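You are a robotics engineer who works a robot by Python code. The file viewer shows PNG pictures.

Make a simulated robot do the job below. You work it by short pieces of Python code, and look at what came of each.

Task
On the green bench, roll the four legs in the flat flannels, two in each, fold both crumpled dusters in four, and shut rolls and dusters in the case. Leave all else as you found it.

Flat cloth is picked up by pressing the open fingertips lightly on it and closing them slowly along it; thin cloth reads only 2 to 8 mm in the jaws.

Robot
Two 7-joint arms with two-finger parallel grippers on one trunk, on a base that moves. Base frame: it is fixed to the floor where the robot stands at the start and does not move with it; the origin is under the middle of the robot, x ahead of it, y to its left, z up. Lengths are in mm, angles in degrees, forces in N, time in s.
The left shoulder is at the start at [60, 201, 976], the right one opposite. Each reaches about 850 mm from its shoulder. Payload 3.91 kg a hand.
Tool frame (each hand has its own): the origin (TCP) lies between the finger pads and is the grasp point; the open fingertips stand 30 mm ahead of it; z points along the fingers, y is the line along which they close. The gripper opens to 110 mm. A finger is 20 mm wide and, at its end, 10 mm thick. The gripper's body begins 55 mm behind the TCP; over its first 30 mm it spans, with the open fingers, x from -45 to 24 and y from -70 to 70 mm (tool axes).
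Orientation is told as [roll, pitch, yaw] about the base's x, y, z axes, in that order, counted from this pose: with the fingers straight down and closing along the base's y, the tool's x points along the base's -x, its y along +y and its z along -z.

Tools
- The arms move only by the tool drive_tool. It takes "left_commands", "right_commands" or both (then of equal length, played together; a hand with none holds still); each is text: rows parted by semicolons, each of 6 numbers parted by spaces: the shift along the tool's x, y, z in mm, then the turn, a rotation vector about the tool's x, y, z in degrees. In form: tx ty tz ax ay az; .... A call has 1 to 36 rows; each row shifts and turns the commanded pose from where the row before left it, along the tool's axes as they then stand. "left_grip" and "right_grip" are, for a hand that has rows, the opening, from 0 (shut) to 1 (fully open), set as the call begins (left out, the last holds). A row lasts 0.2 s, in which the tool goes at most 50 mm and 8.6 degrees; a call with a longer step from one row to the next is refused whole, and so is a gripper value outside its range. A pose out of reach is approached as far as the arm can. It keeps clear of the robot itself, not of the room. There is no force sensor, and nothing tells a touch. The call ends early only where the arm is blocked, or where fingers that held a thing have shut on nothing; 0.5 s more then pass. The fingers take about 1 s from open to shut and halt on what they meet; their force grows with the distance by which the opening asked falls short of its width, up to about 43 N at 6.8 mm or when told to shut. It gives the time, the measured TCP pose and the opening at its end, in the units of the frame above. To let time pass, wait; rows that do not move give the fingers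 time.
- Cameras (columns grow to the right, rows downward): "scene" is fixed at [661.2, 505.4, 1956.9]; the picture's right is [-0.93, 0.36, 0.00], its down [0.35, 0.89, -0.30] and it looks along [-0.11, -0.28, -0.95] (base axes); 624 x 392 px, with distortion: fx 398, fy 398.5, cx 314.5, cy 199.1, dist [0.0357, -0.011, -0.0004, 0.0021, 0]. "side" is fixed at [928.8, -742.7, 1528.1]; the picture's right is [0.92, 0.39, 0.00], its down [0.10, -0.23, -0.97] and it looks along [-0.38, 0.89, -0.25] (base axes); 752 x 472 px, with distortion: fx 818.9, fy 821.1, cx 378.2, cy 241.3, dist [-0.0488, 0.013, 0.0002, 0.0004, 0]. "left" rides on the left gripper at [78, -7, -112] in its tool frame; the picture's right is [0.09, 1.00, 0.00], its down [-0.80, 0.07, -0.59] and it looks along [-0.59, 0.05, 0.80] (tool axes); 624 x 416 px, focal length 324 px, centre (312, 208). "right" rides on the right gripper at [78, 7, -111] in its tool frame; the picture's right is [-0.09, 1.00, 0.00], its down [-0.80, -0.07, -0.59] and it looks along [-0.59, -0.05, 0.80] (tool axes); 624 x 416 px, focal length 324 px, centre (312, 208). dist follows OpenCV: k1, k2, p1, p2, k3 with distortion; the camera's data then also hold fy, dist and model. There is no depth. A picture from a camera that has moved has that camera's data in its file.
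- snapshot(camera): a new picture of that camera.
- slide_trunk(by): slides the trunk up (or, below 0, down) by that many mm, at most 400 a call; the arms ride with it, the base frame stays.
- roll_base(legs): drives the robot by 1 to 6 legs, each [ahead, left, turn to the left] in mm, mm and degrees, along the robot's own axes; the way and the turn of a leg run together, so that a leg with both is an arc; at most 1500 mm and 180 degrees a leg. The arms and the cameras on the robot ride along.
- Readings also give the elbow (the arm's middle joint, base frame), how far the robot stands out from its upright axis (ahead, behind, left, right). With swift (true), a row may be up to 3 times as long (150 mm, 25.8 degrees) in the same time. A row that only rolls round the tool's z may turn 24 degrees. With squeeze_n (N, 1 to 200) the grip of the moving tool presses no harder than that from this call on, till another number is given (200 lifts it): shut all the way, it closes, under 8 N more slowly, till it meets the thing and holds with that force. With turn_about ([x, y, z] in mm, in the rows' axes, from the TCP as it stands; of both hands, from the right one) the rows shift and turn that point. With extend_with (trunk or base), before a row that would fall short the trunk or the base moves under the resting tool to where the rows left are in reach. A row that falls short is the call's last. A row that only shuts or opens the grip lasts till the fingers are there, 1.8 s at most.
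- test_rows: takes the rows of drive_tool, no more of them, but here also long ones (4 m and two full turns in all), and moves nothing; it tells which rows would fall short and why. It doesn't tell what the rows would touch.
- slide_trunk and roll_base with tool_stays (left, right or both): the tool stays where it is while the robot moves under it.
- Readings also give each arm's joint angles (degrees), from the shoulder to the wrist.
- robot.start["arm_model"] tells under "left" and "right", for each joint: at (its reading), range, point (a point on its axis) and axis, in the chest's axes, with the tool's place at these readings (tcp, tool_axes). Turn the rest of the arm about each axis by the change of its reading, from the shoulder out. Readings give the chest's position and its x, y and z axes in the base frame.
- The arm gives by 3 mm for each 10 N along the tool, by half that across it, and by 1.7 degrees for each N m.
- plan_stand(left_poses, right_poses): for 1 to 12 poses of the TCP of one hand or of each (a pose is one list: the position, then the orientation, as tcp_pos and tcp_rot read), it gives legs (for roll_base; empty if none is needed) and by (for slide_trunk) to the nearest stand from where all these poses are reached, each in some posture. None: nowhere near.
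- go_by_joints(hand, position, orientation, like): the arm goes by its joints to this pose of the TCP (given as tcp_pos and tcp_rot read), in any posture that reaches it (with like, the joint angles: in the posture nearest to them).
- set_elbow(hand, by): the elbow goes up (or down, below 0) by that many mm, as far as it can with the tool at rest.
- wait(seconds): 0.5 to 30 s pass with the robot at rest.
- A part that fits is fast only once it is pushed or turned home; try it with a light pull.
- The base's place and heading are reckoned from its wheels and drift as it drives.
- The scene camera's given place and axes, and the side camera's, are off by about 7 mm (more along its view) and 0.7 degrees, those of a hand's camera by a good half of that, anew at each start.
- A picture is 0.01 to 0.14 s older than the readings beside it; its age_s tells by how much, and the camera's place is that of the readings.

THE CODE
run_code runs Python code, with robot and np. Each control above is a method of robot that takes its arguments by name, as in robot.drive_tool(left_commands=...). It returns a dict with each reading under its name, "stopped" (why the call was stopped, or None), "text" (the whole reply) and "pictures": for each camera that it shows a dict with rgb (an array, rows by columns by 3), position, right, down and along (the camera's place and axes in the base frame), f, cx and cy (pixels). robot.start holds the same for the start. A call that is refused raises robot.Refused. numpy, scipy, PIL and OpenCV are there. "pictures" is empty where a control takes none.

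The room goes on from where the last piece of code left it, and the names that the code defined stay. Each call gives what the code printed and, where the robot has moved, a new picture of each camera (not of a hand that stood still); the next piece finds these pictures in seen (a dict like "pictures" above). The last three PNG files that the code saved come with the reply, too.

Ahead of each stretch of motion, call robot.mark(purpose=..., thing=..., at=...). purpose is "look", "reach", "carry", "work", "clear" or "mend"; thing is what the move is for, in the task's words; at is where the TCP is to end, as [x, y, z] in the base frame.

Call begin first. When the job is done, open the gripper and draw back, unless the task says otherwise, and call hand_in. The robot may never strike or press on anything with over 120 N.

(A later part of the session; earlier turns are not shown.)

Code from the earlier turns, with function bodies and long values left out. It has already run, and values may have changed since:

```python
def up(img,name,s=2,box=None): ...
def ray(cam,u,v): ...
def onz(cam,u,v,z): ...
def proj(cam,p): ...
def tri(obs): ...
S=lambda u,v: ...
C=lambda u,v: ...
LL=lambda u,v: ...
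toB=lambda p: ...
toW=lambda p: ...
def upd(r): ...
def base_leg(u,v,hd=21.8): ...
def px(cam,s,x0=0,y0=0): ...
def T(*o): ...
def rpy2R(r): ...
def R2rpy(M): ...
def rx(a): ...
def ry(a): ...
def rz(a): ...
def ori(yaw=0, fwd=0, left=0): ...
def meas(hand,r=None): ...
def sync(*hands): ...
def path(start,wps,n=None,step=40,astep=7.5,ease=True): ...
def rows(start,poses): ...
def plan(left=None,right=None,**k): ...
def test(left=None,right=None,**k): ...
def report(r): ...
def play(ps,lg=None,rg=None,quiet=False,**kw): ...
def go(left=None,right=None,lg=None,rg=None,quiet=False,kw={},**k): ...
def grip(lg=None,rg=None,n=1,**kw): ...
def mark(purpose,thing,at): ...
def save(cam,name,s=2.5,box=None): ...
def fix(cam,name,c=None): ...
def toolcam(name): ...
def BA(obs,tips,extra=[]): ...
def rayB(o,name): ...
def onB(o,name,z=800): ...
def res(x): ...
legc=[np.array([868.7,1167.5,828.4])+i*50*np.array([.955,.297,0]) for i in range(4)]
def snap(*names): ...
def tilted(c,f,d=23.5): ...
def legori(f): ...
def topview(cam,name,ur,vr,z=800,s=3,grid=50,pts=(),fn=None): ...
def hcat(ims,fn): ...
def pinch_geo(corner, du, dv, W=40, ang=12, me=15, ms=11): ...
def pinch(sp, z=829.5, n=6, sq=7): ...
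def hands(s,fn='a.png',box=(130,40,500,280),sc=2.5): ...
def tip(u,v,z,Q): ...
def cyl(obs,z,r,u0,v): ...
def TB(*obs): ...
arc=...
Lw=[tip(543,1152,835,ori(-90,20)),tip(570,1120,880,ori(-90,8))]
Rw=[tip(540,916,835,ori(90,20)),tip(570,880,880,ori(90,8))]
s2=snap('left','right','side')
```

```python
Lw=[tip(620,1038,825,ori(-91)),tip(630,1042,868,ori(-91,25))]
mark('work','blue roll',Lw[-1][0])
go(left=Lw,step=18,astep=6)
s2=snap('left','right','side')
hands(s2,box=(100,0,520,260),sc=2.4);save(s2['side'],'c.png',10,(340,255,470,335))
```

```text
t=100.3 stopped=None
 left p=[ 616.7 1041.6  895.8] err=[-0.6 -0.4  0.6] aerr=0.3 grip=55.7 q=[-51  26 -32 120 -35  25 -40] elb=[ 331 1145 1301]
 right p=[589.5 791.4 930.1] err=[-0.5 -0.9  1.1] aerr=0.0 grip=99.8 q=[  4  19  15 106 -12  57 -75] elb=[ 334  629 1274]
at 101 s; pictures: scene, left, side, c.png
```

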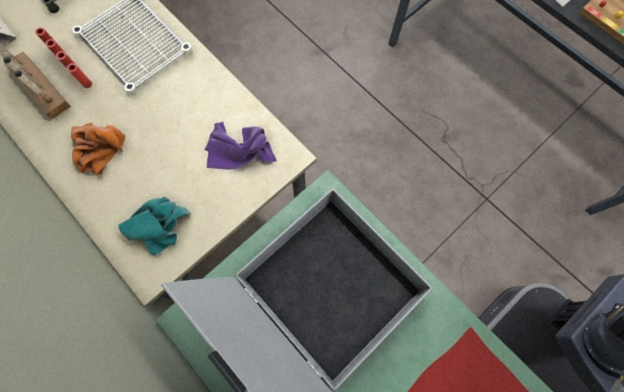

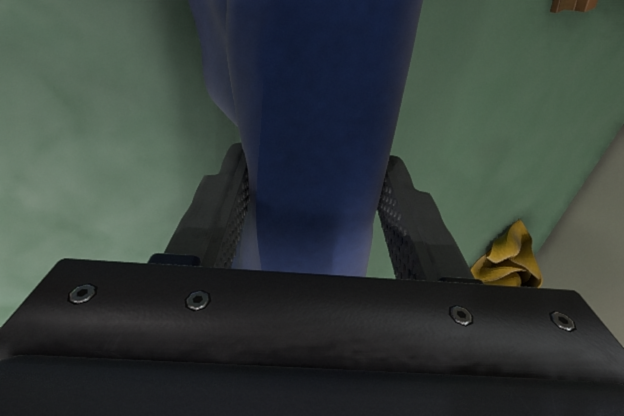

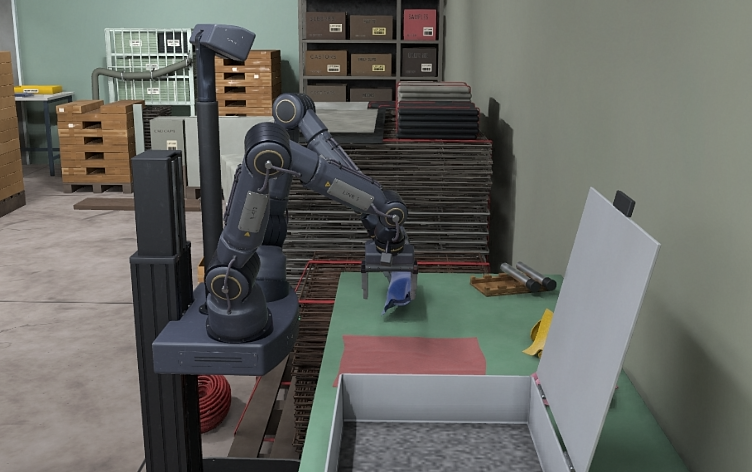

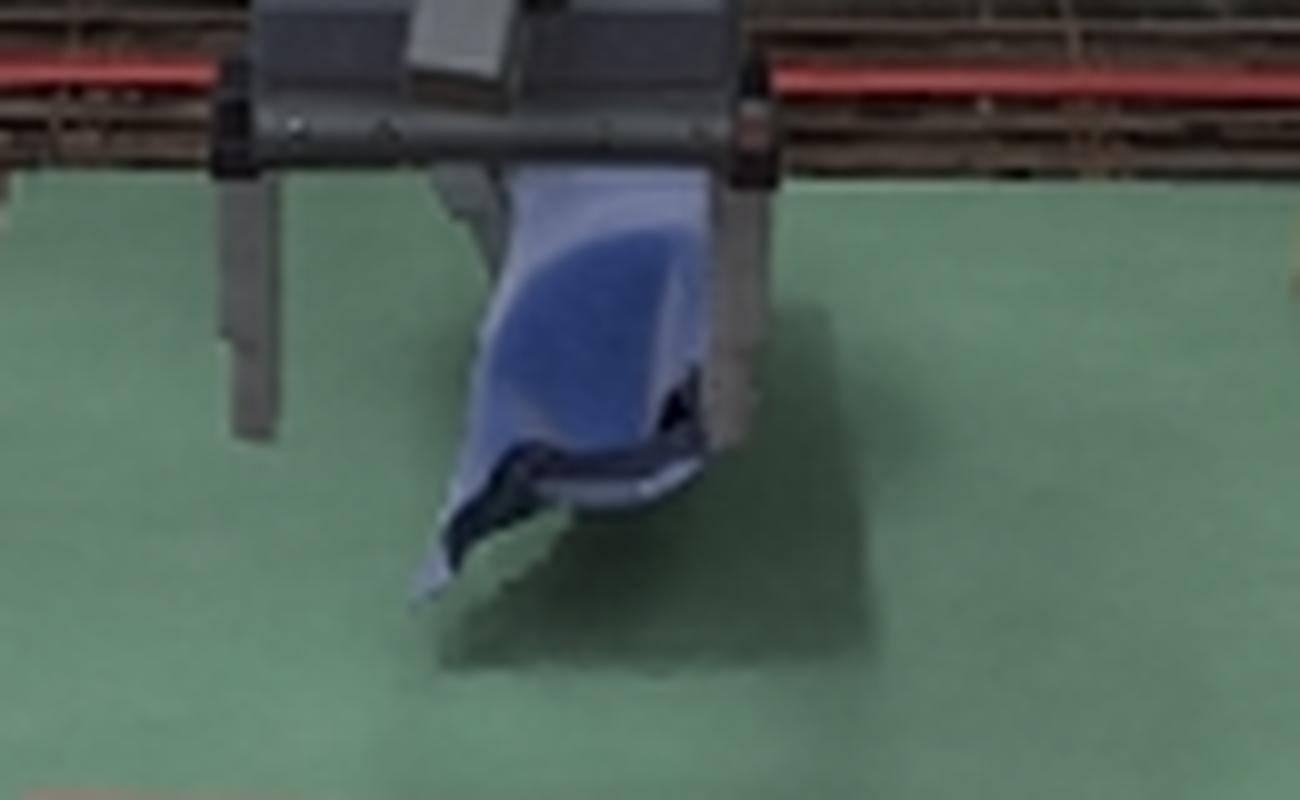

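```python
def oq(yaw,f): return rz(yaw+91)@ori(-91,f)
Lw=[tip(630,1130,885,oq(-60,30)),tip(630,1250,885,oq(-15,38)),tip(630,1300,872,oq(-1,40))]
L2w=[tip(630,v,z,oq(-1,f)) for v,z,f in [(1288,856,40),(1265,842,37),(1245,828,26),(1231,815,12),(1224,805,0)]]
print(test(left=Lw+L2w,step=30,astep=7))
mark('carry','blue roll',L2w[-1][0])
go(left=Lw,step=30,astep=7)
go(left=L2w[:2],step=14,astep=5)
s2=snap('left','side')
save(s2['left'],'a.png',2);save(s2['side'],'c.png',8,(330,225,500,335))
```

```text
every row is in reach
t=104.3 stopped=None
 left p=[ 629.2 1280.6  895. ] err=[-0.8 -0.1  0. ] aerr=0.3 grip=55.7 q=[-46  47 -63 105 -27  47  14] elb=[ 406 1057 1254]
 right p=[589.4 791.4 930.1] err=[-0.6 -0.8  1.1] aerr=0.1 grip=99.8 q=[  4  19  15 106 -12  57 -75] elb=[ 333  629 1275]
t=105.8 stopped=None
 left p=[ 629.5 1246.8  866.3] err=[-0.5 -0.2  0.3] aerr=0.2 grip=55.7 q=[-46  50 -58 105 -23  46  17] elb=[ 413 1046 1245]
 right p=[589.5 791.4 930.1] err=[-0.5 -0.9  1.1] aerr=0.1 grip=99.8 q=[  4  19  15 106 -12  57 -75] elb=[ 333  629 1275]
at 106 s; pictures: scene, left, side, a.png, c.png
```

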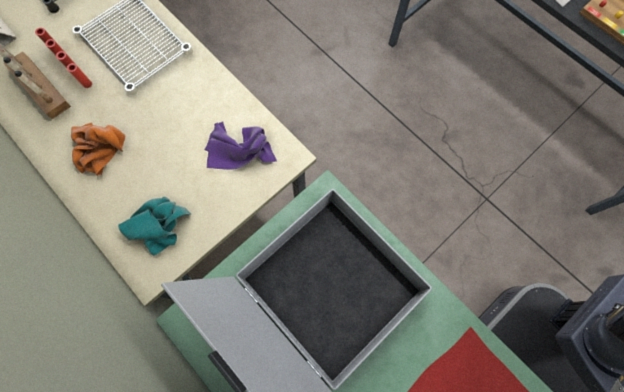

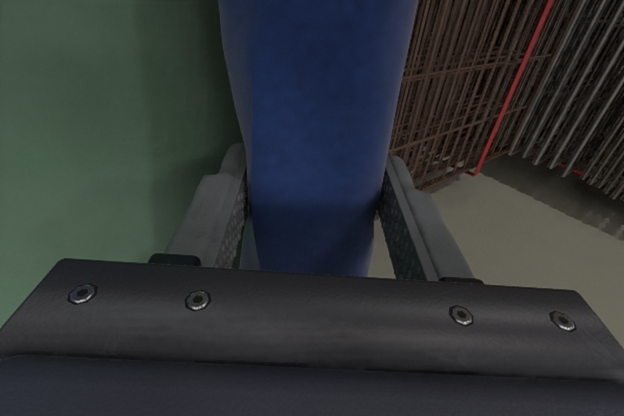

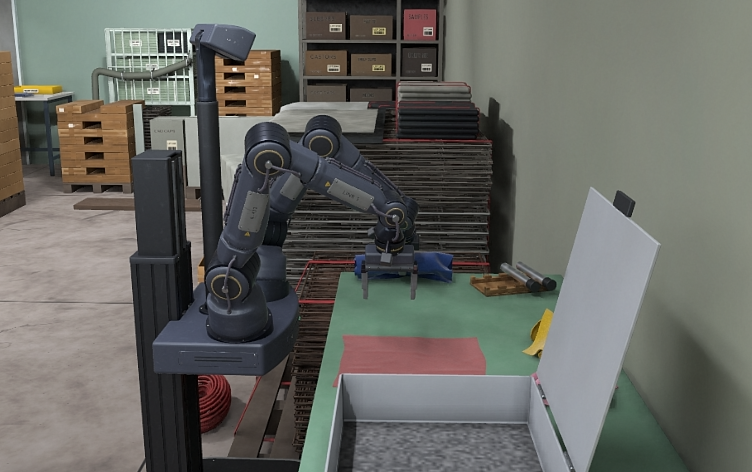

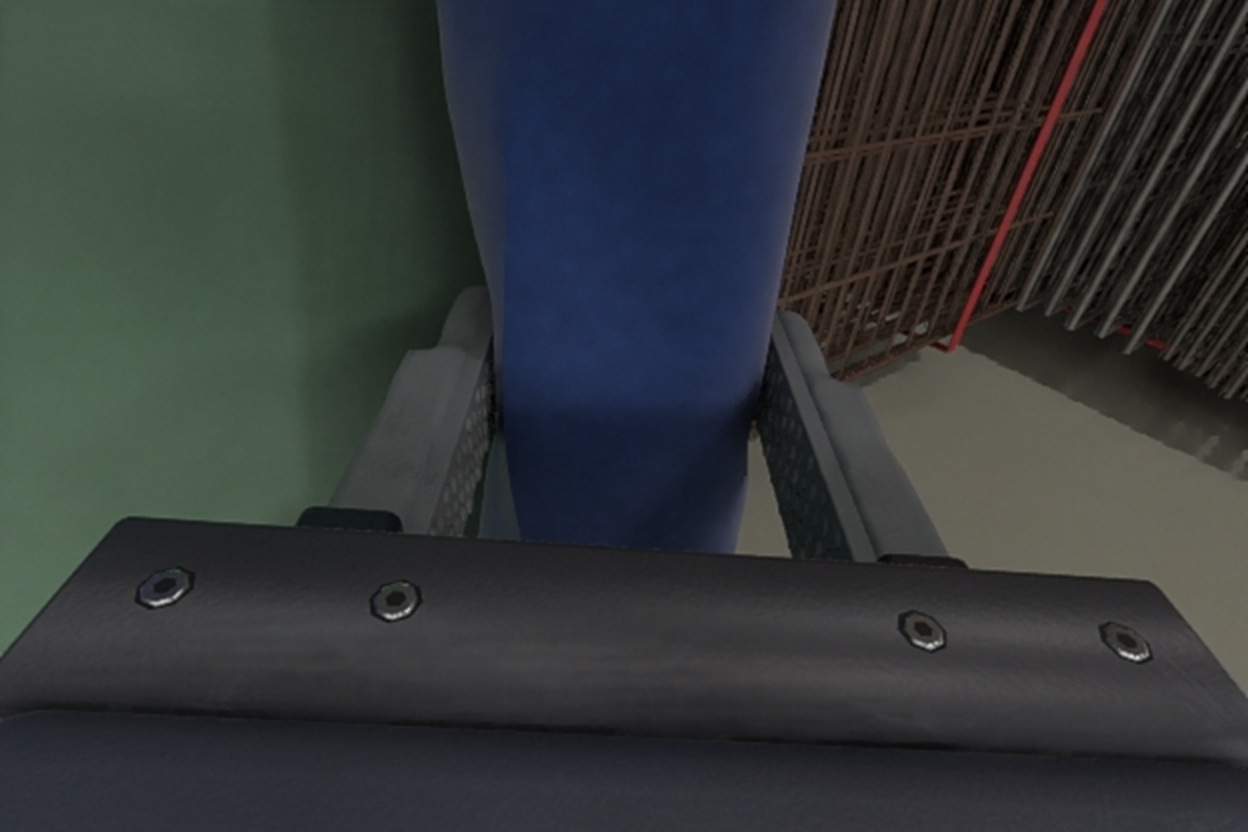

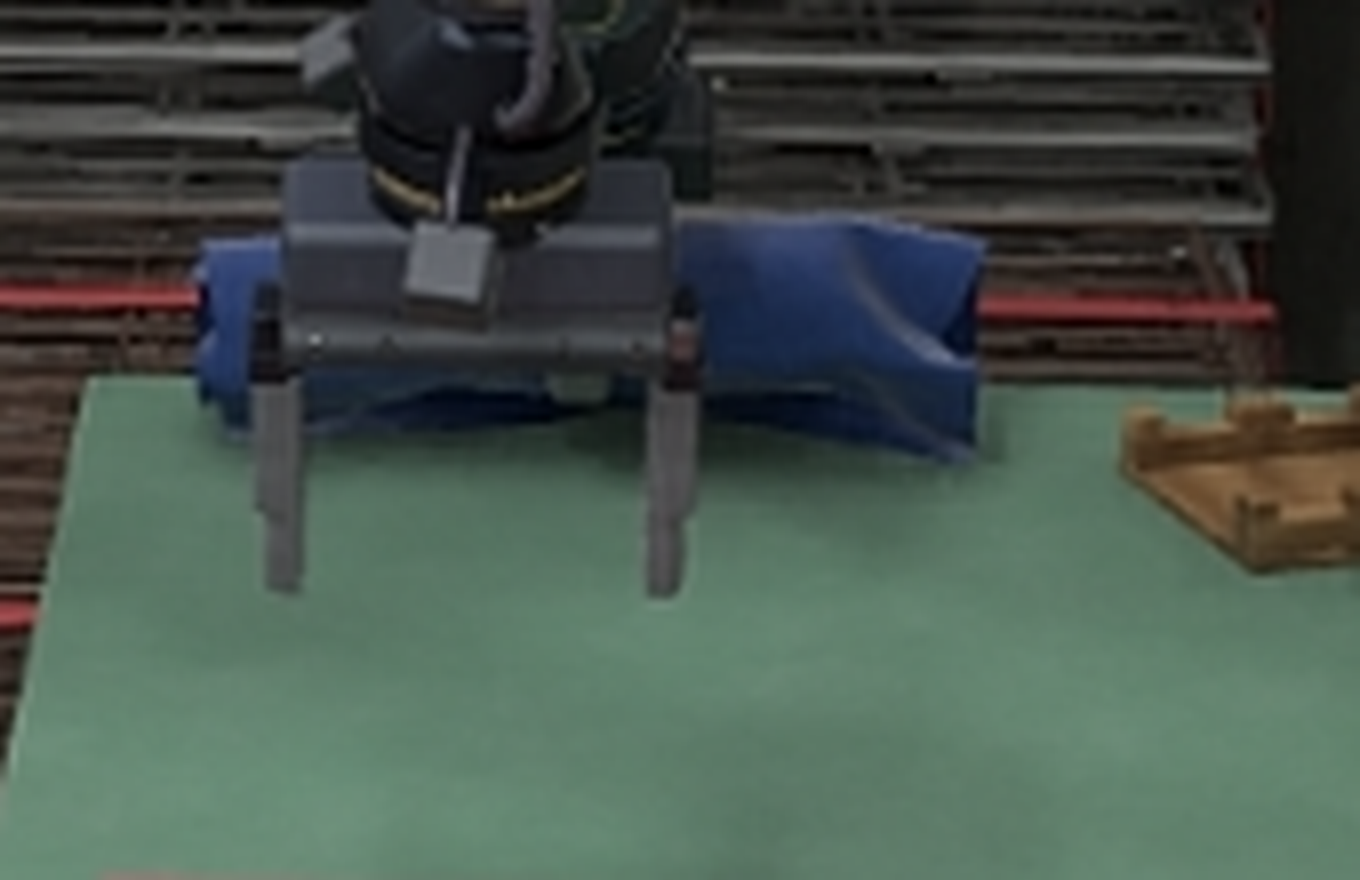

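```python
L2w=[tip(630,v,z,oq(-1,f)) for v,z,f in [(1245,832,32),(1229,820,18),(1218,810,6),(1214,805,0)]]
go(left=L2w,step=14,astep=6)
mark('clear','blue roll',[630,1214,910])
grip(lg=88,n=2)
go(left=[tip(630,1214,850,oq(-1,0)),tip(640,1205,890,oq(-10,0))],step=30)
s2=snap('left','side')
save(s2['left'],'a.png',2);save(s2['side'],'c.png',8,(330,225,500,335))
```

```text
t=107.9 stopped=None
 left p=[ 630.  1214.8  835.7] err=[-0.   0.8  0.7] aerr=0.1 grip=55.7 q=[-20  33 -35 104  -2  44  -9] elb=[ 411 1186 1264]
 right p=[589.5 791.6 930.1] err=[-0.5 -0.7  1.1] aerr=0.1 grip=99.8 q=[  4  19  15 106 -12  57 -75] elb=[ 333  629 1275]
t=108.9 stopped=None
 left p=[ 630.4 1214.1  835.1] err=[0.4 0.1 0.1] aerr=0.2 grip=87.7 q=[-20  33 -35 104  -2  44  -9] elb=[ 412 1186 1264]
 right p=[589.6 791.7 930.1] err=[-0.4 -0.6  1.1] aerr=0.1 grip=99.8 q=[  4  19  15 106 -12  57 -75] elb=[ 333  629 1275]
t=110.2 stopped=None
 left p=[ 640.1 1205.3  920.4] err=[0.1 0.3 0.4] aerr=0.1 grip=87.7 q=[-25  26 -35  97  -7  60 -12] elb=[ 369 1195 1284]
 right p=[589.6 791.7 930.1] err=[-0.4 -0.6  1.1] aerr=0.0 grip=99.8 q=[  4  19  15 106 -12  57 -75] elb=[ 334  629 1275]
at 110 s; pictures: scene, left, side, a.png, c.png
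```

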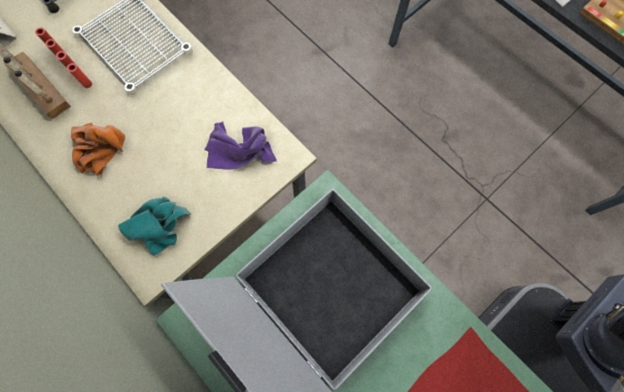

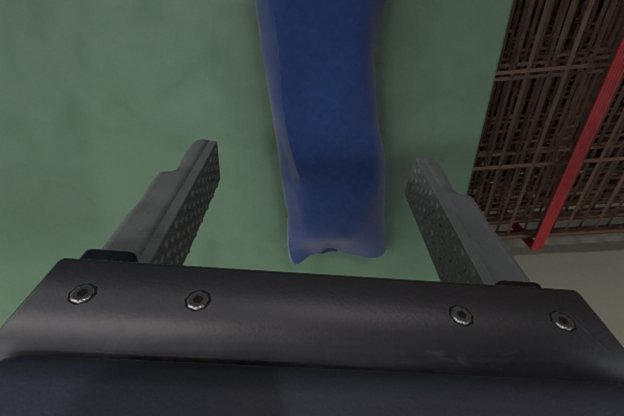

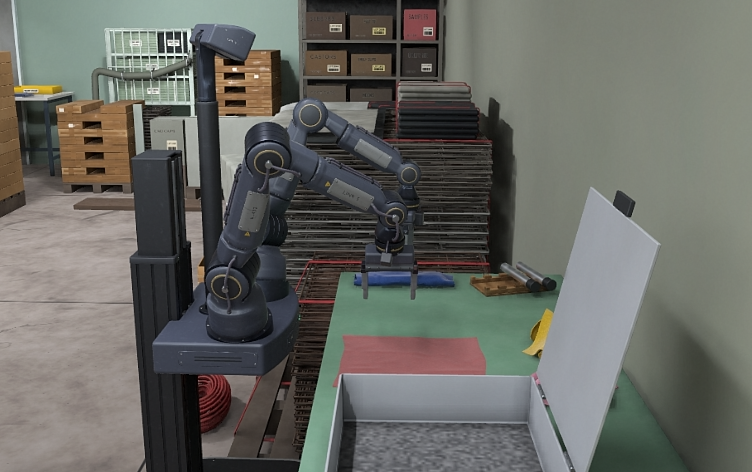

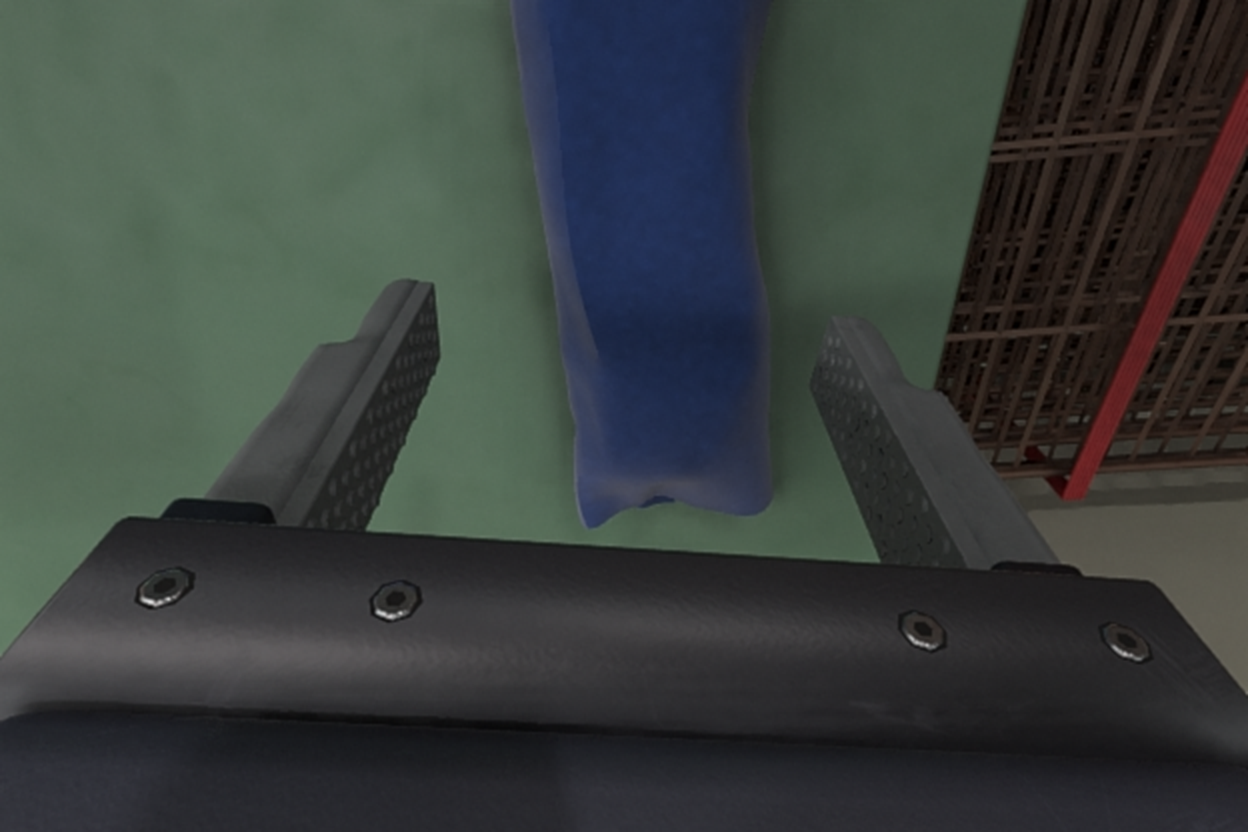

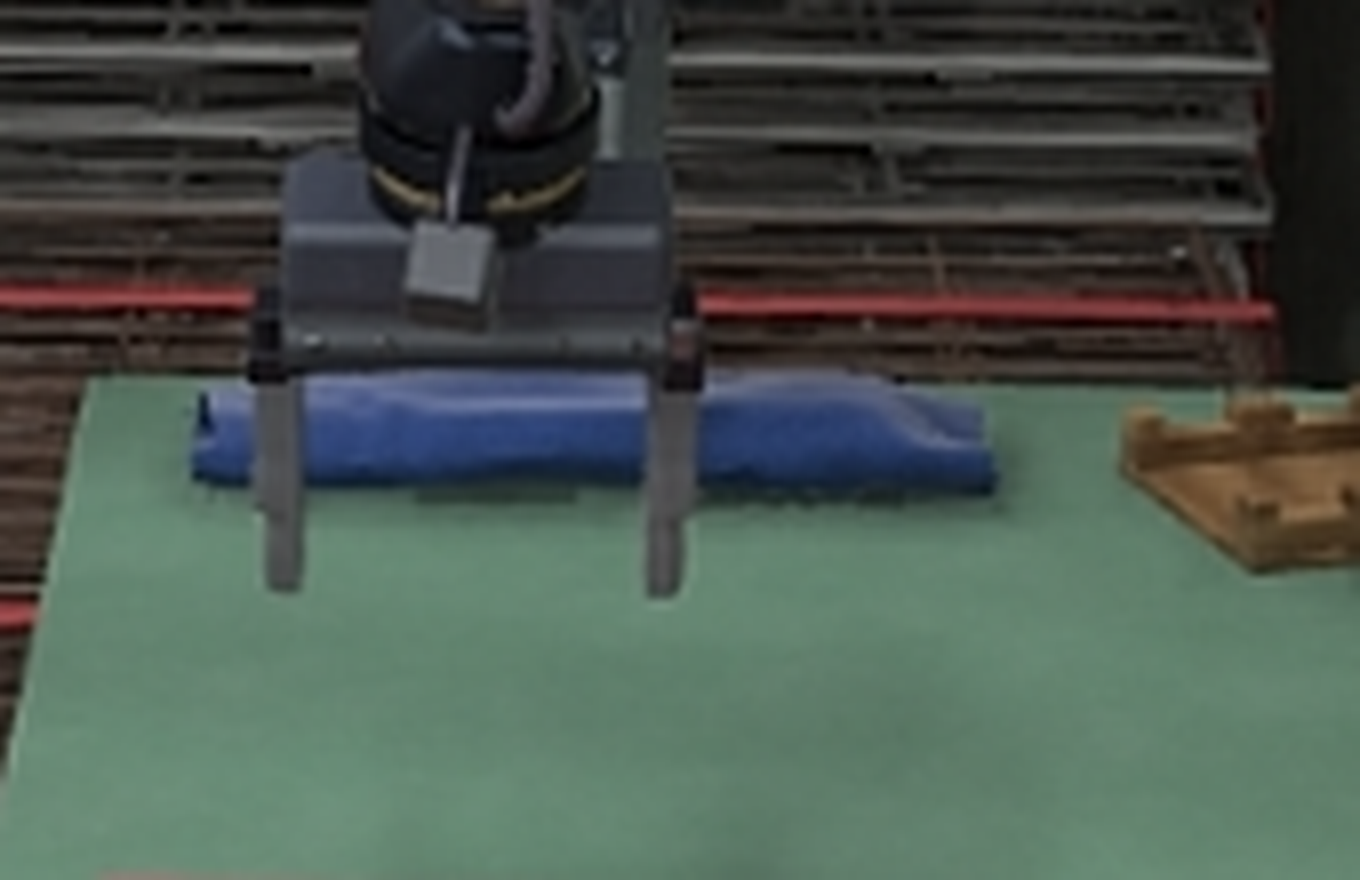

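```python
for f in (22,25,28):
    g=tilted(legc[2],f,24);pre=tilted(legc[2],f,75)
    print(f,test(left=[([800,1195,935],legori(10)),(pre,legori(f)),(g,None)]))
for f in (34,37,40):
    g=tilted(legc[3],f,25.5);pre=tilted(legc[3],f,75)
    print(f,test(left=[([800,1195,935],legori(10)),(pre,legori(f)),(g,None)]))
```

```text
22 every row is in reach
25 every row is in reach
28 every row is in reach
34 every row is in reach
37 every row is in reach
40 every row is in reach
at 110 s; pictures: scene, side
```

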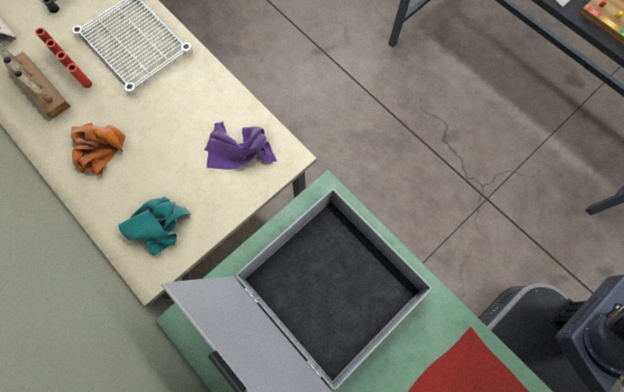

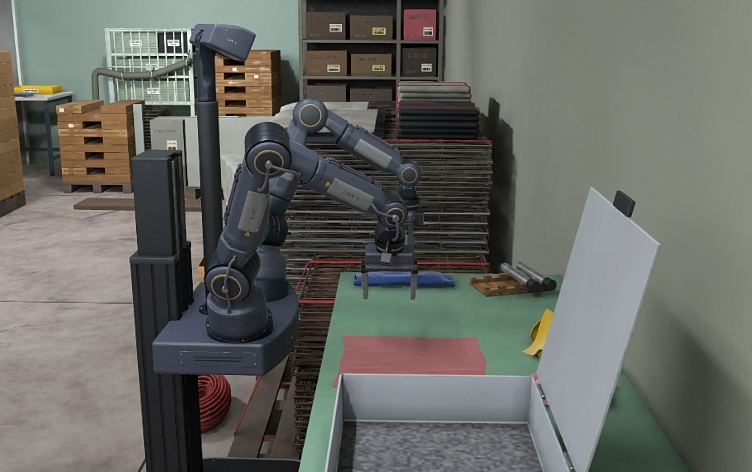

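```python
f=23;g=tilted(legc[2],f,23.5);pre=tilted(legc[2],f,75)
mark('reach','third leg',g)
go(left=[([800,1195,935],legori(10)),(pre,legori(f)),(tilted(legc[2],f,40),None),(g,None)],right=[([545,620,975],ori(90)),([520,470,1000],ori(90))],lg=36,rg=26,step=35)
grip(lg=0,squeeze_n=25)
t=np.array([587,663,838.])
W=[(g+[-8,0,32],None),([890,1150,915],legori(15)),([700,860,925],ori(-90)),([600,680,890],ori(-90)),(t+[0,0,20],None),(t,None)]
print(test(left=W))
s2=snap('right');topview(s2['right'],'right',(440,840),(480,860),z=801.5,s=3,grid=20,fn='a.png')
```

```text
t=114.5 stopped=None
 left p=[ 955.3 1194.5  851.8] err=[-0.1  0.1  1.8] aerr=0.2 grip=35.8 q=[ -1  76 -16  17 -12  65 -72] elb=[ 564 1166 1058]
 right p=[ 519.   468.8 1000.8] err=[-1.  -1.2  0.8] aerr=0.1 grip=42.9 q=[  27    6   -4   89  -17   75 -120] elb=[ 255  619 1288]
t=115.5 stopped=None
 left p=[ 955.5 1194.2  851.1] err=[ 0.1 -0.2  1.1] aerr=0.2 grip=24.3 q=[ -1  76 -16  16 -12  66 -72] elb=[ 565 1165 1054]
 right p=[ 519.1  469.  1001.3] err=[-0.9 -1.   1.3] aerr=0.1 grip=28.2 q=[  27    5   -4   89  -17   75 -120] elb=[ 254  619 1288]
every row is in reach
at 116 s; pictures: scene, right, left, side, a.png
```

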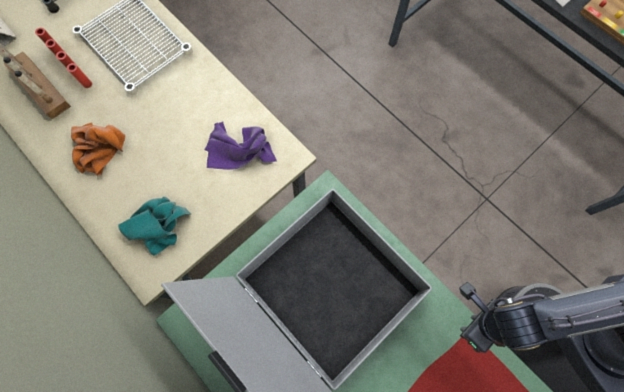

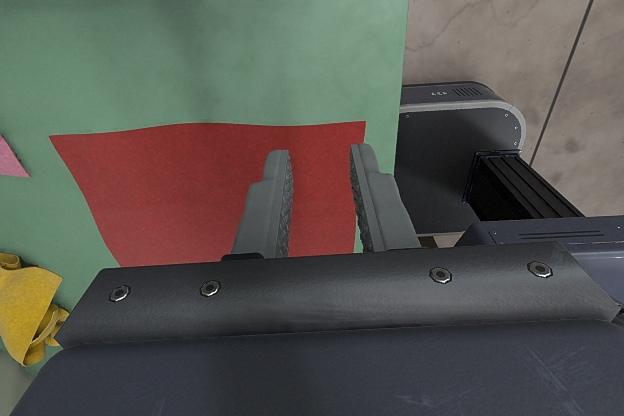

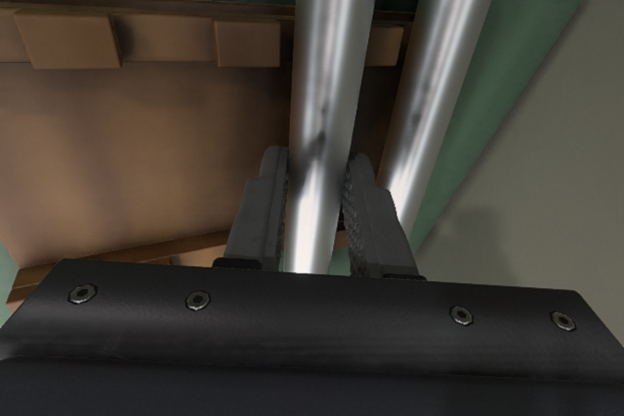

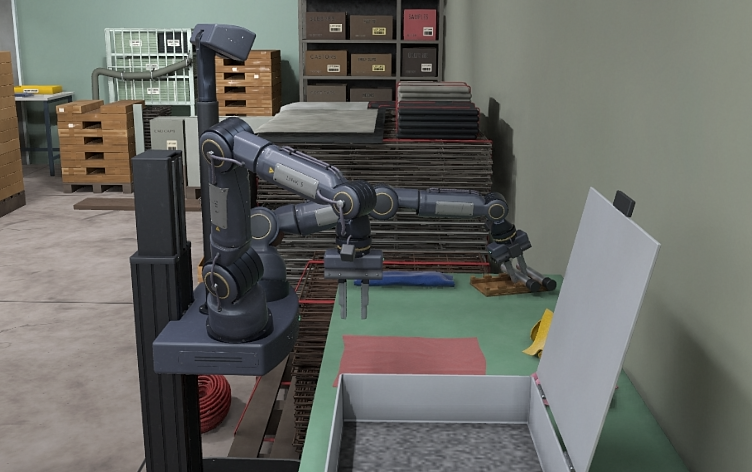

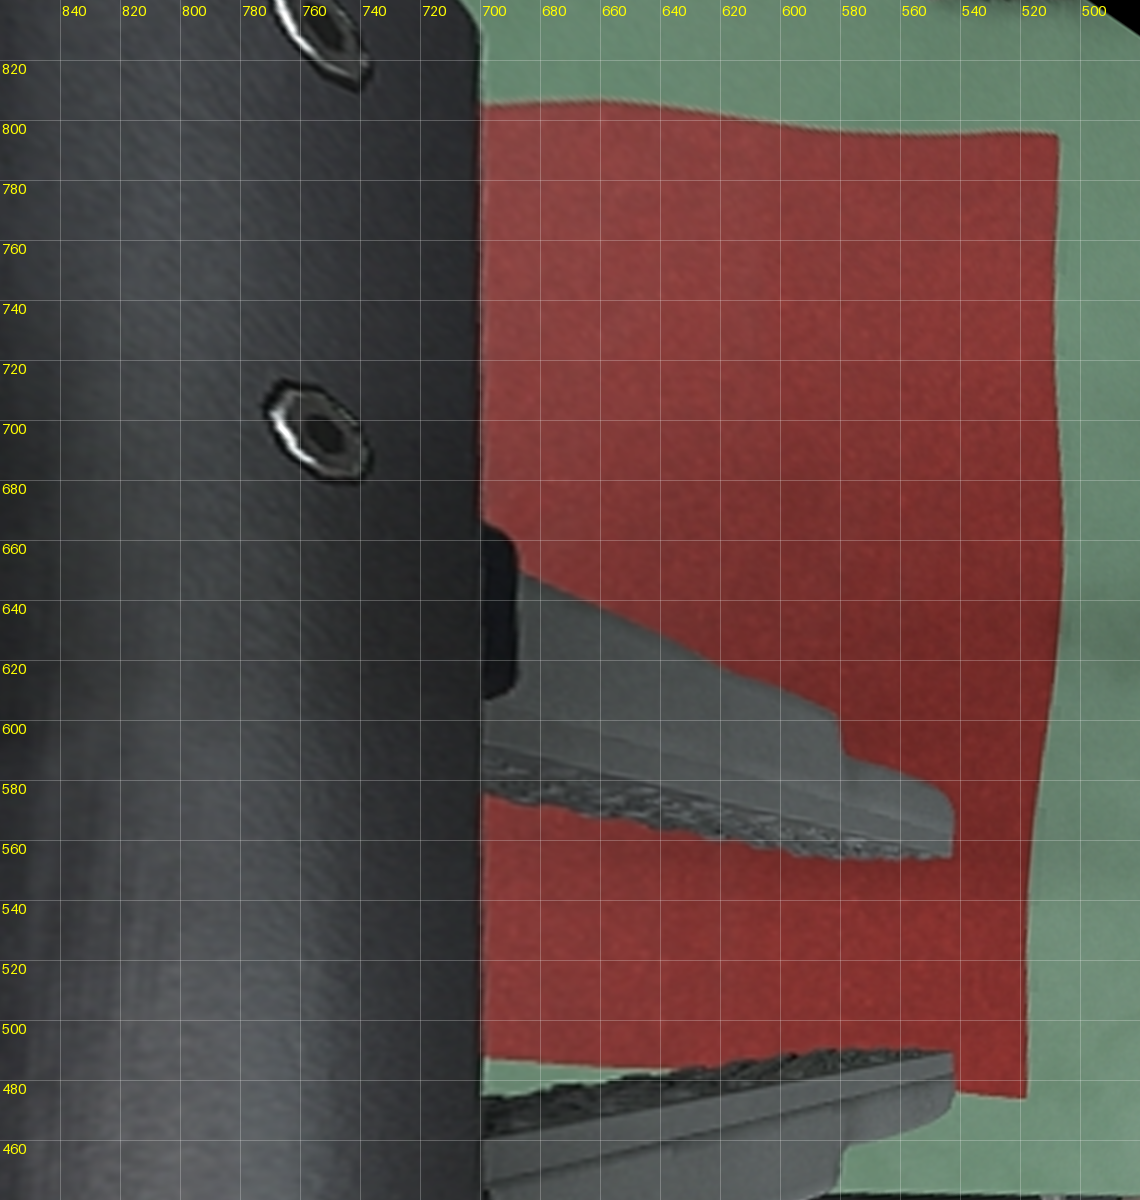

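```python
t=np.array([585,657,837.5])
W=[(g+[-8,0,32],None),([890,1150,915],legori(15)),([700,860,925],ori(-90)),([600,675,890],ori(-90)),(t+[0,0,22],None),(t+[0,0,7],None),(t,None)]
mark('carry','third leg',t)
go(left=W,step=38)
mark('clear','third leg',t+[0,0,45])
grip(lg=30,n=3)
f=34;g=tilted(legc[3],f,25);pre=tilted(legc[3],f,75)
mark('reach','fourth leg',g)
go(left=[(t+[0,0,45],None),([690,850,930],ori(-88,5)),([880,1130,925],legori(25)),(pre,legori(f)),(tilted(legc[3],f,42),None)],lg=35,step=42)
s2=snap('left');save(s2['left'],'a.png',2)
```

```text
t=120.7 stopped=None
 left p=[586.2 657.4 838.2] err=[1.2 0.4 0.7] aerr=0.2 grip=24.3 q=[-56  80  -7  42  -5  74 -33] elb=[ 419  910 1128]
 right p=[ 519.3  468.7 1000.3] err=[-0.7 -1.3  0.3] aerr=0.1 grip=25.0 q=[  27    6   -4   89  -17   75 -120] elb=[ 255  619 1287]
t=122.6 stopped=None
 left p=[585.  656.5 838.3] err=[ 0.  -0.5  0.8] aerr=0.2 grip=30.4 q=[-56  80  -7  42  -5  74 -33] elb=[ 419  910 1128]
 right p=[ 519.2  468.7 1000.3] err=[-0.8 -1.3  0.3] aerr=0.1 grip=25.0 q=[  27    6   -4   89  -17   75 -120] elb=[ 255  619 1287]
t=128.2 stopped=None
 left p=[ 989.5 1204.4  864.4] err=[ 0.  -0.7  1.2] aerr=0.1 grip=35.5 q=[ -1  77 -16  16 -15  54 -70] elb=[ 566 1165 1052]
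 right p=[ 519.2  469.1 1000.5] err=[-0.8 -0.9  0.5] aerr=0.1 grip=25.0 q=[  27    6   -4   89  -17   75 -120] elb=[ 255  619 1287]
at 128 s; pictures: scene, right, left, side, a.png
```

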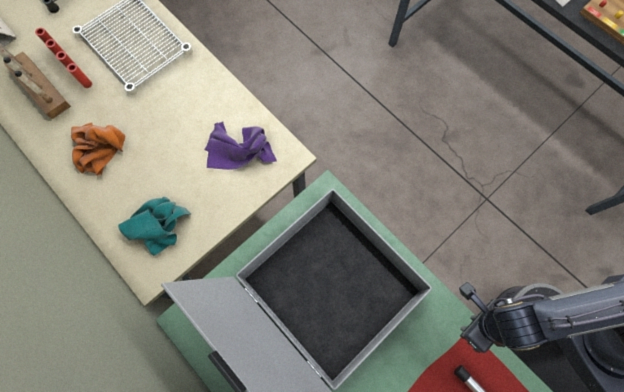

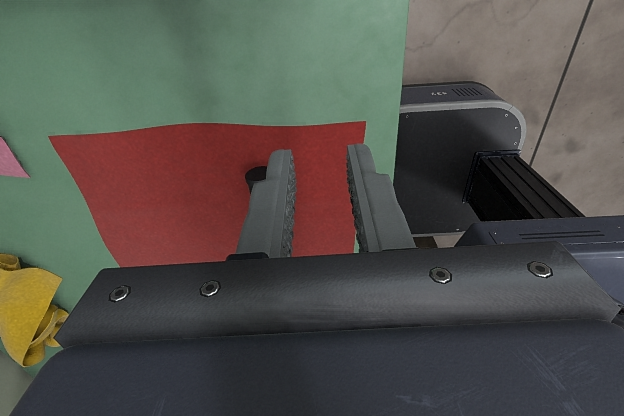

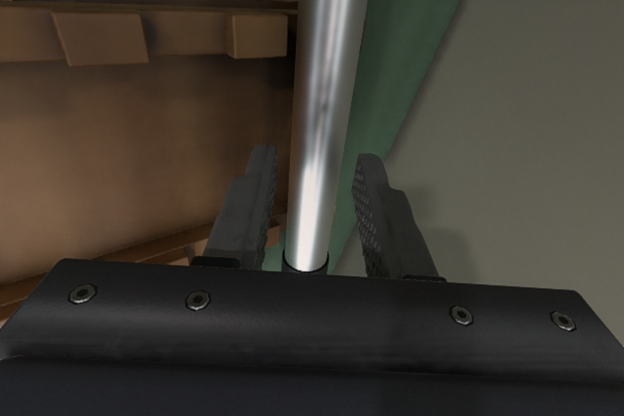

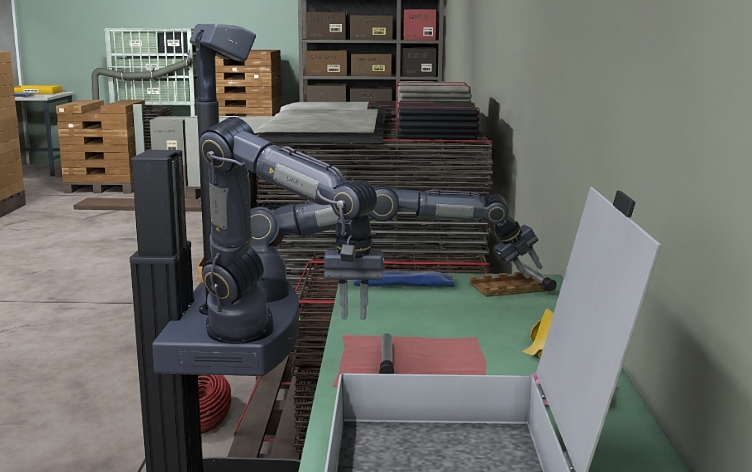

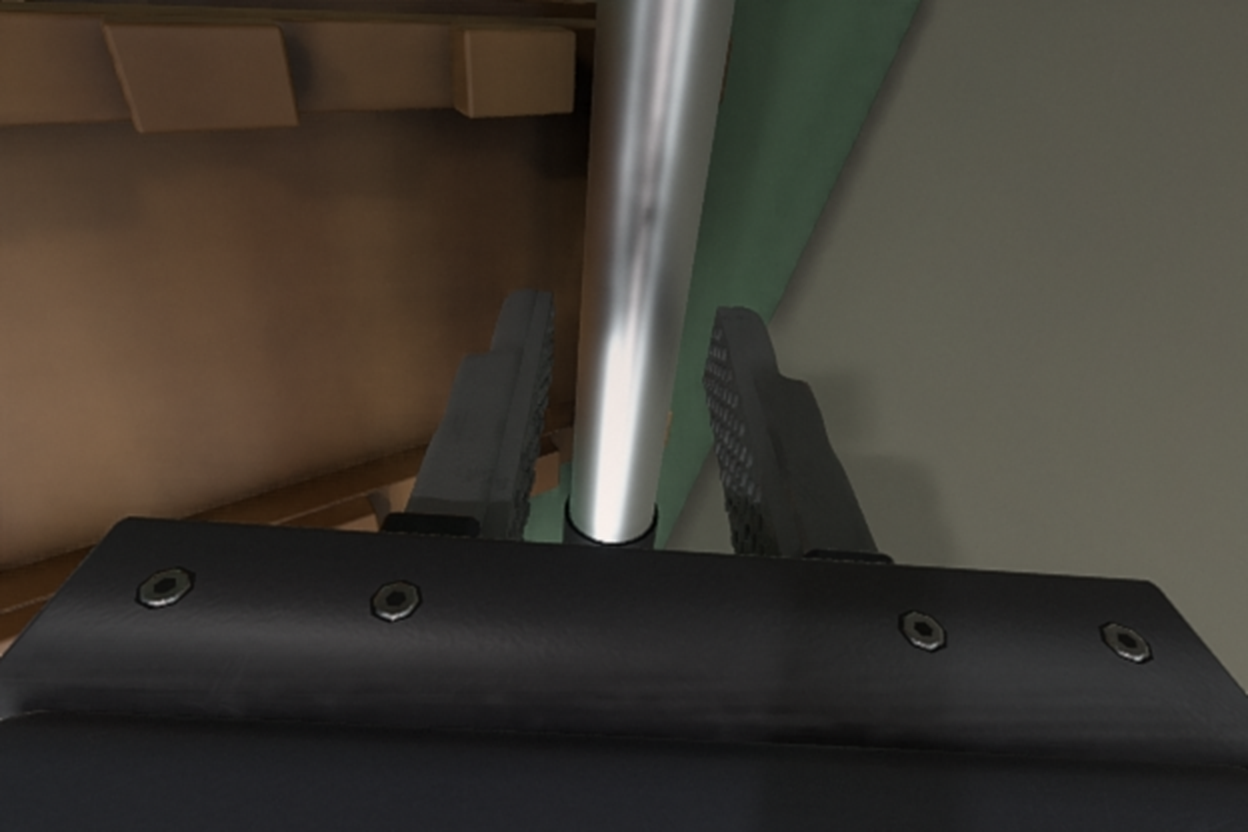

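```python
go(left=[(g,None)],step=15)
r=grip(lg=0,squeeze_n=25)
assert r['left_grip_width']>20
t=np.array([624.5,657,838.5])
W=[(g+[-12,-3,30],None),([920,1160,915],legori(26)),([730,860,925],ori(-90,5)),([635,675,892],ori(-90)),(t+[0,0,28],None),(t+[0,0,7],None),(t,None)]
print(test(left=W))
mark('carry','fourth leg',t)
go(left=W,step=38)
mark('clear','fourth leg',t+[0,0,45])
grip(lg=29,n=3)
s2=snap('left');save(s2['left'],'a.png',2)
```

```text
t=129.4 stopped=None
 left p=[ 997.1 1207.5  850.9] err=[-1.5 -0.4  1.8] aerr=0.2 grip=35.5 q=[  1  84 -16   1 -14  60 -72] elb=[ 573 1163 1004]
 right p=[ 519.2  469.1 1000.6] err=[-0.8 -0.9  0.6] aerr=0.1 grip=25.0 q=[  27    6   -4   89  -17   75 -120] elb=[ 255  619 1287]
t=130.3 stopped=None
 left p=[ 996.9 1207.7  851.2] err=[-1.7 -0.1  2.1] aerr=0.2 grip=24.3 q=[  2  84 -16   1 -14  60 -72] elb=[ 573 1163 1004]
 right p=[ 519.1  469.1 1000.5] err=[-0.9 -0.9  0.5] aerr=0.1 grip=25.0 q=[  27    6   -4   89  -17   75 -120] elb=[ 255  619 1287]
every row is in reach
t=135.1 stopped=None
 left p=[624.9 655.9 839.7] err=[ 0.4 -1.1  1.2] aerr=0.2 grip=24.3 q=[-52  86  -7  28  -6  82 -36] elb=[ 439  906 1091]
 right p=[ 519.1  468.7 1000.4] err=[-0.9 -1.3  0.4] aerr=0.1 grip=25.0 q=[  27    6   -4   90  -17   75 -120] elb=[ 255  619 1288]
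t=136.6 stopped=None
 left p=[624.8 656.6 838.9] err=[ 0.3 -0.4  0.4] aerr=0.1 grip=29.4 q=[-52  86  -7  28  -6  81 -36] elb=[ 439  906 1091]
 right p=[ 519.3  468.7 1000.3] err=[-0.7 -1.3  0.3] aerr=0.1 grip=25.0 q=[  27    6   -4   89  -17   75 -120] elb=[ 255  619 1288]
at 137 s; pictures: scene, left, side, a.png
```

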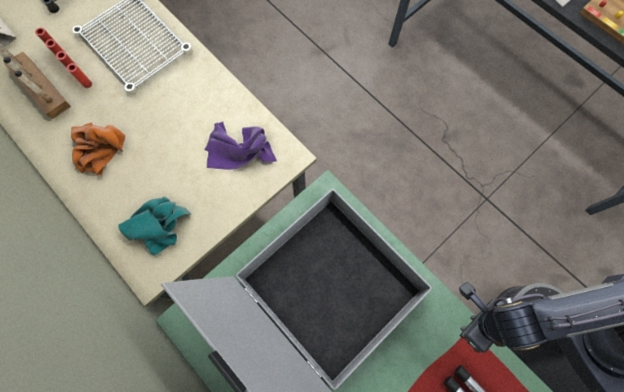

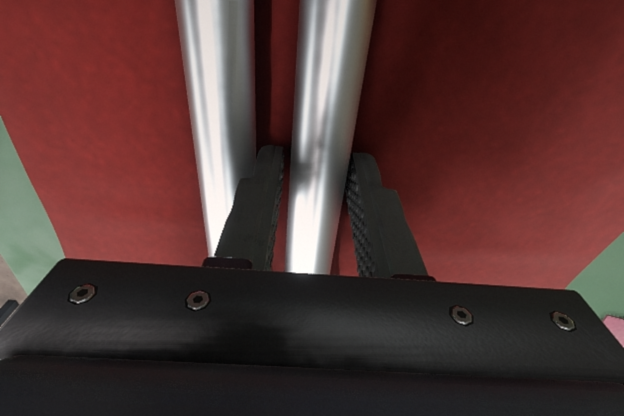

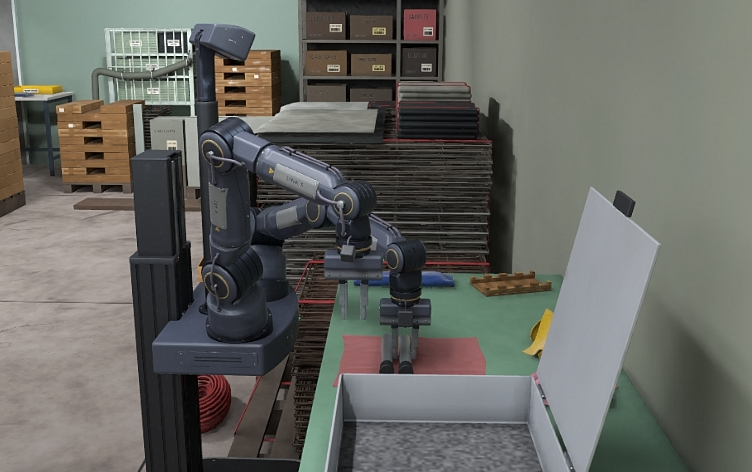

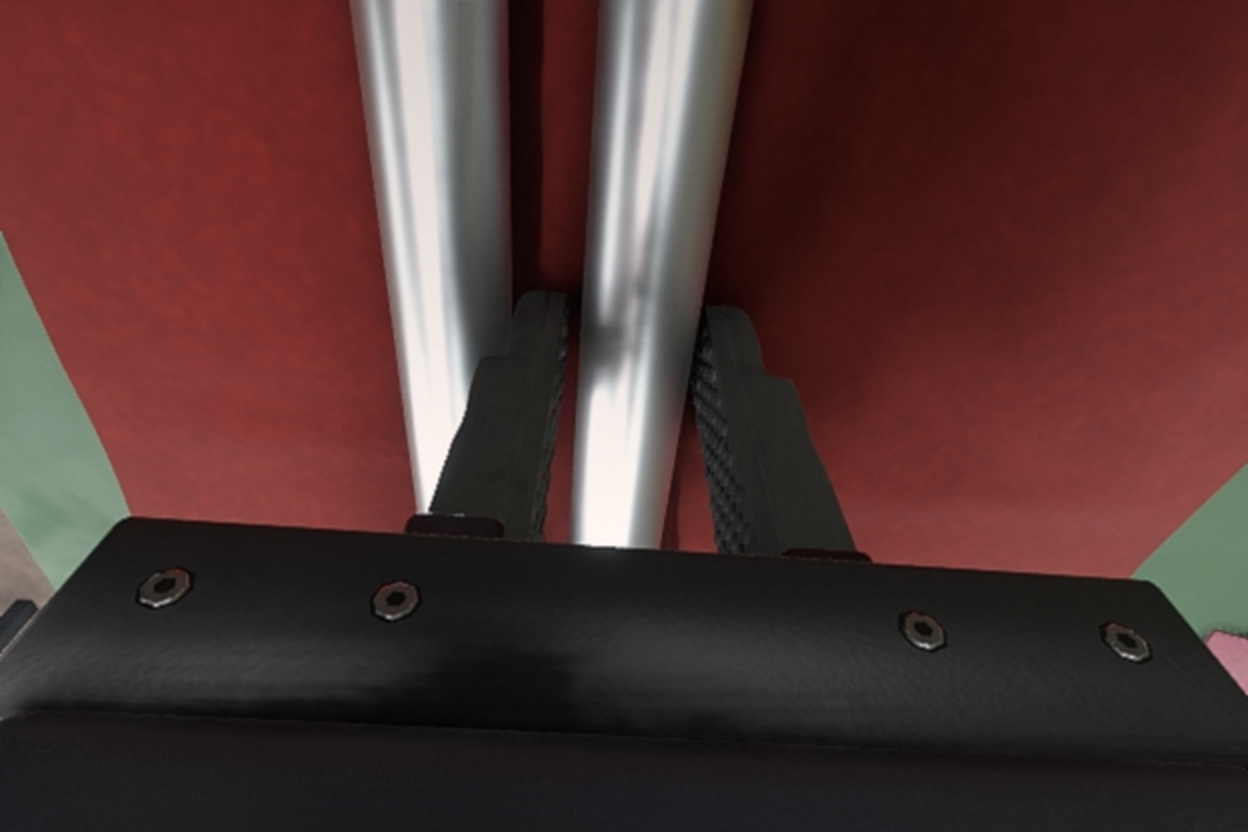

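```python
go(left=[(t+[0,0,45],None)],quiet=True,step=50,ease=False)
mark('reach','red flannel near corners',[500,790,880])
go(left=[tip(580,710,868,ori(-90)),tip(503,789,850,ori(-90))],right=[tip(505,530,885,ori(90)),tip(496,541,850,ori(90))],lg=26,rg=26)
leg=base_leg(190,730);print(leg)
r=upd(robot.roll_base(legs=[leg],tool_stays='both'));print(r['text']);print(toB([*r['robot x, y, heading'][:2],0]))
report(r);sync()
s2=snap('left','right','side')
hcat([topview(s2['left'],'left',(440,680),(640,840),z=801.5,s=4,grid=20),topview(s2['right'],'right',(440,680),(490,690),z=801.5,s=4,grid=20)],'b.png')
```

```text
t=139.6 stopped=None
 left p=[503.4 788.4 880.5] err=[ 0.4 -0.6  0.5] aerr=0.2 grip=26.2 q=[-60  50  -9  90  -6  57 -31] elb=[ 366 1011 1257]
 right p=[494.7 540.8 880.8] err=[-1.3 -0.2  0.8] aerr=0.2 grip=25.0 q=[  26    7   -4  114  -22   50 -108] elb=[ 265  616 1286]
[18.48182205839887, -215.26602019289598, 1.0]
time_s: 144.6
left_tcp_pos: [174.8, 918.5, 880.3]
left_tcp_rot: [0.0, 0.1, -68.6]
left_grip_width: 26.2
left_joint angles: [-48.1, 23.9, -15.8, 122.6, -14.5, 46.4, -45.7]
left_elbow: [-34.0, 1005.0, 1301.0]
right_tcp_pos: [257.9, 684.8, 882.0]
right_tcp_rot: [0.1, 0.0, 111.6]
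right_grip_width: 25.0
right_joint angles: [1.0, 7.6, 12.4, 131.0, -28.5, 49.5, -58.8]
right_elbow: [114.0, 496.0, 1290.0]
trunk travel left (down, up): [-420.0, 170.0]
robot x, y, heading: [-94.9, 753.9, 21.2]
stands out: [370.0, 290.0, 300.0, 380.0]
chest position: [-97.6, 753.3, 975.8]
chest axes: [[0.9317, 0.3632, -0.0012], [-0.3632, 0.9317, 0.0003], [0.0012, 0.0001, 1.0]]
[191.9 735.2   0. ]
t=144.6 stopped=None
 left p=[503.4 787.9 880.3] err=[ 0.4 -1.1  0.3] aerr=0.4 grip=26.2 q=[-48  24 -16 123 -14  46 -46] elb=[ 342  946 1301]
 right p=[493.8 540.1 882. ] err=[-2.2 -0.9  2. ] aerr=0.2 grip=25.0 q=[  1   8  12 131 -28  50 -59] elb=[ 290  418 1290]
at 145 s; pictures: scene, right, left, side, b.png
```

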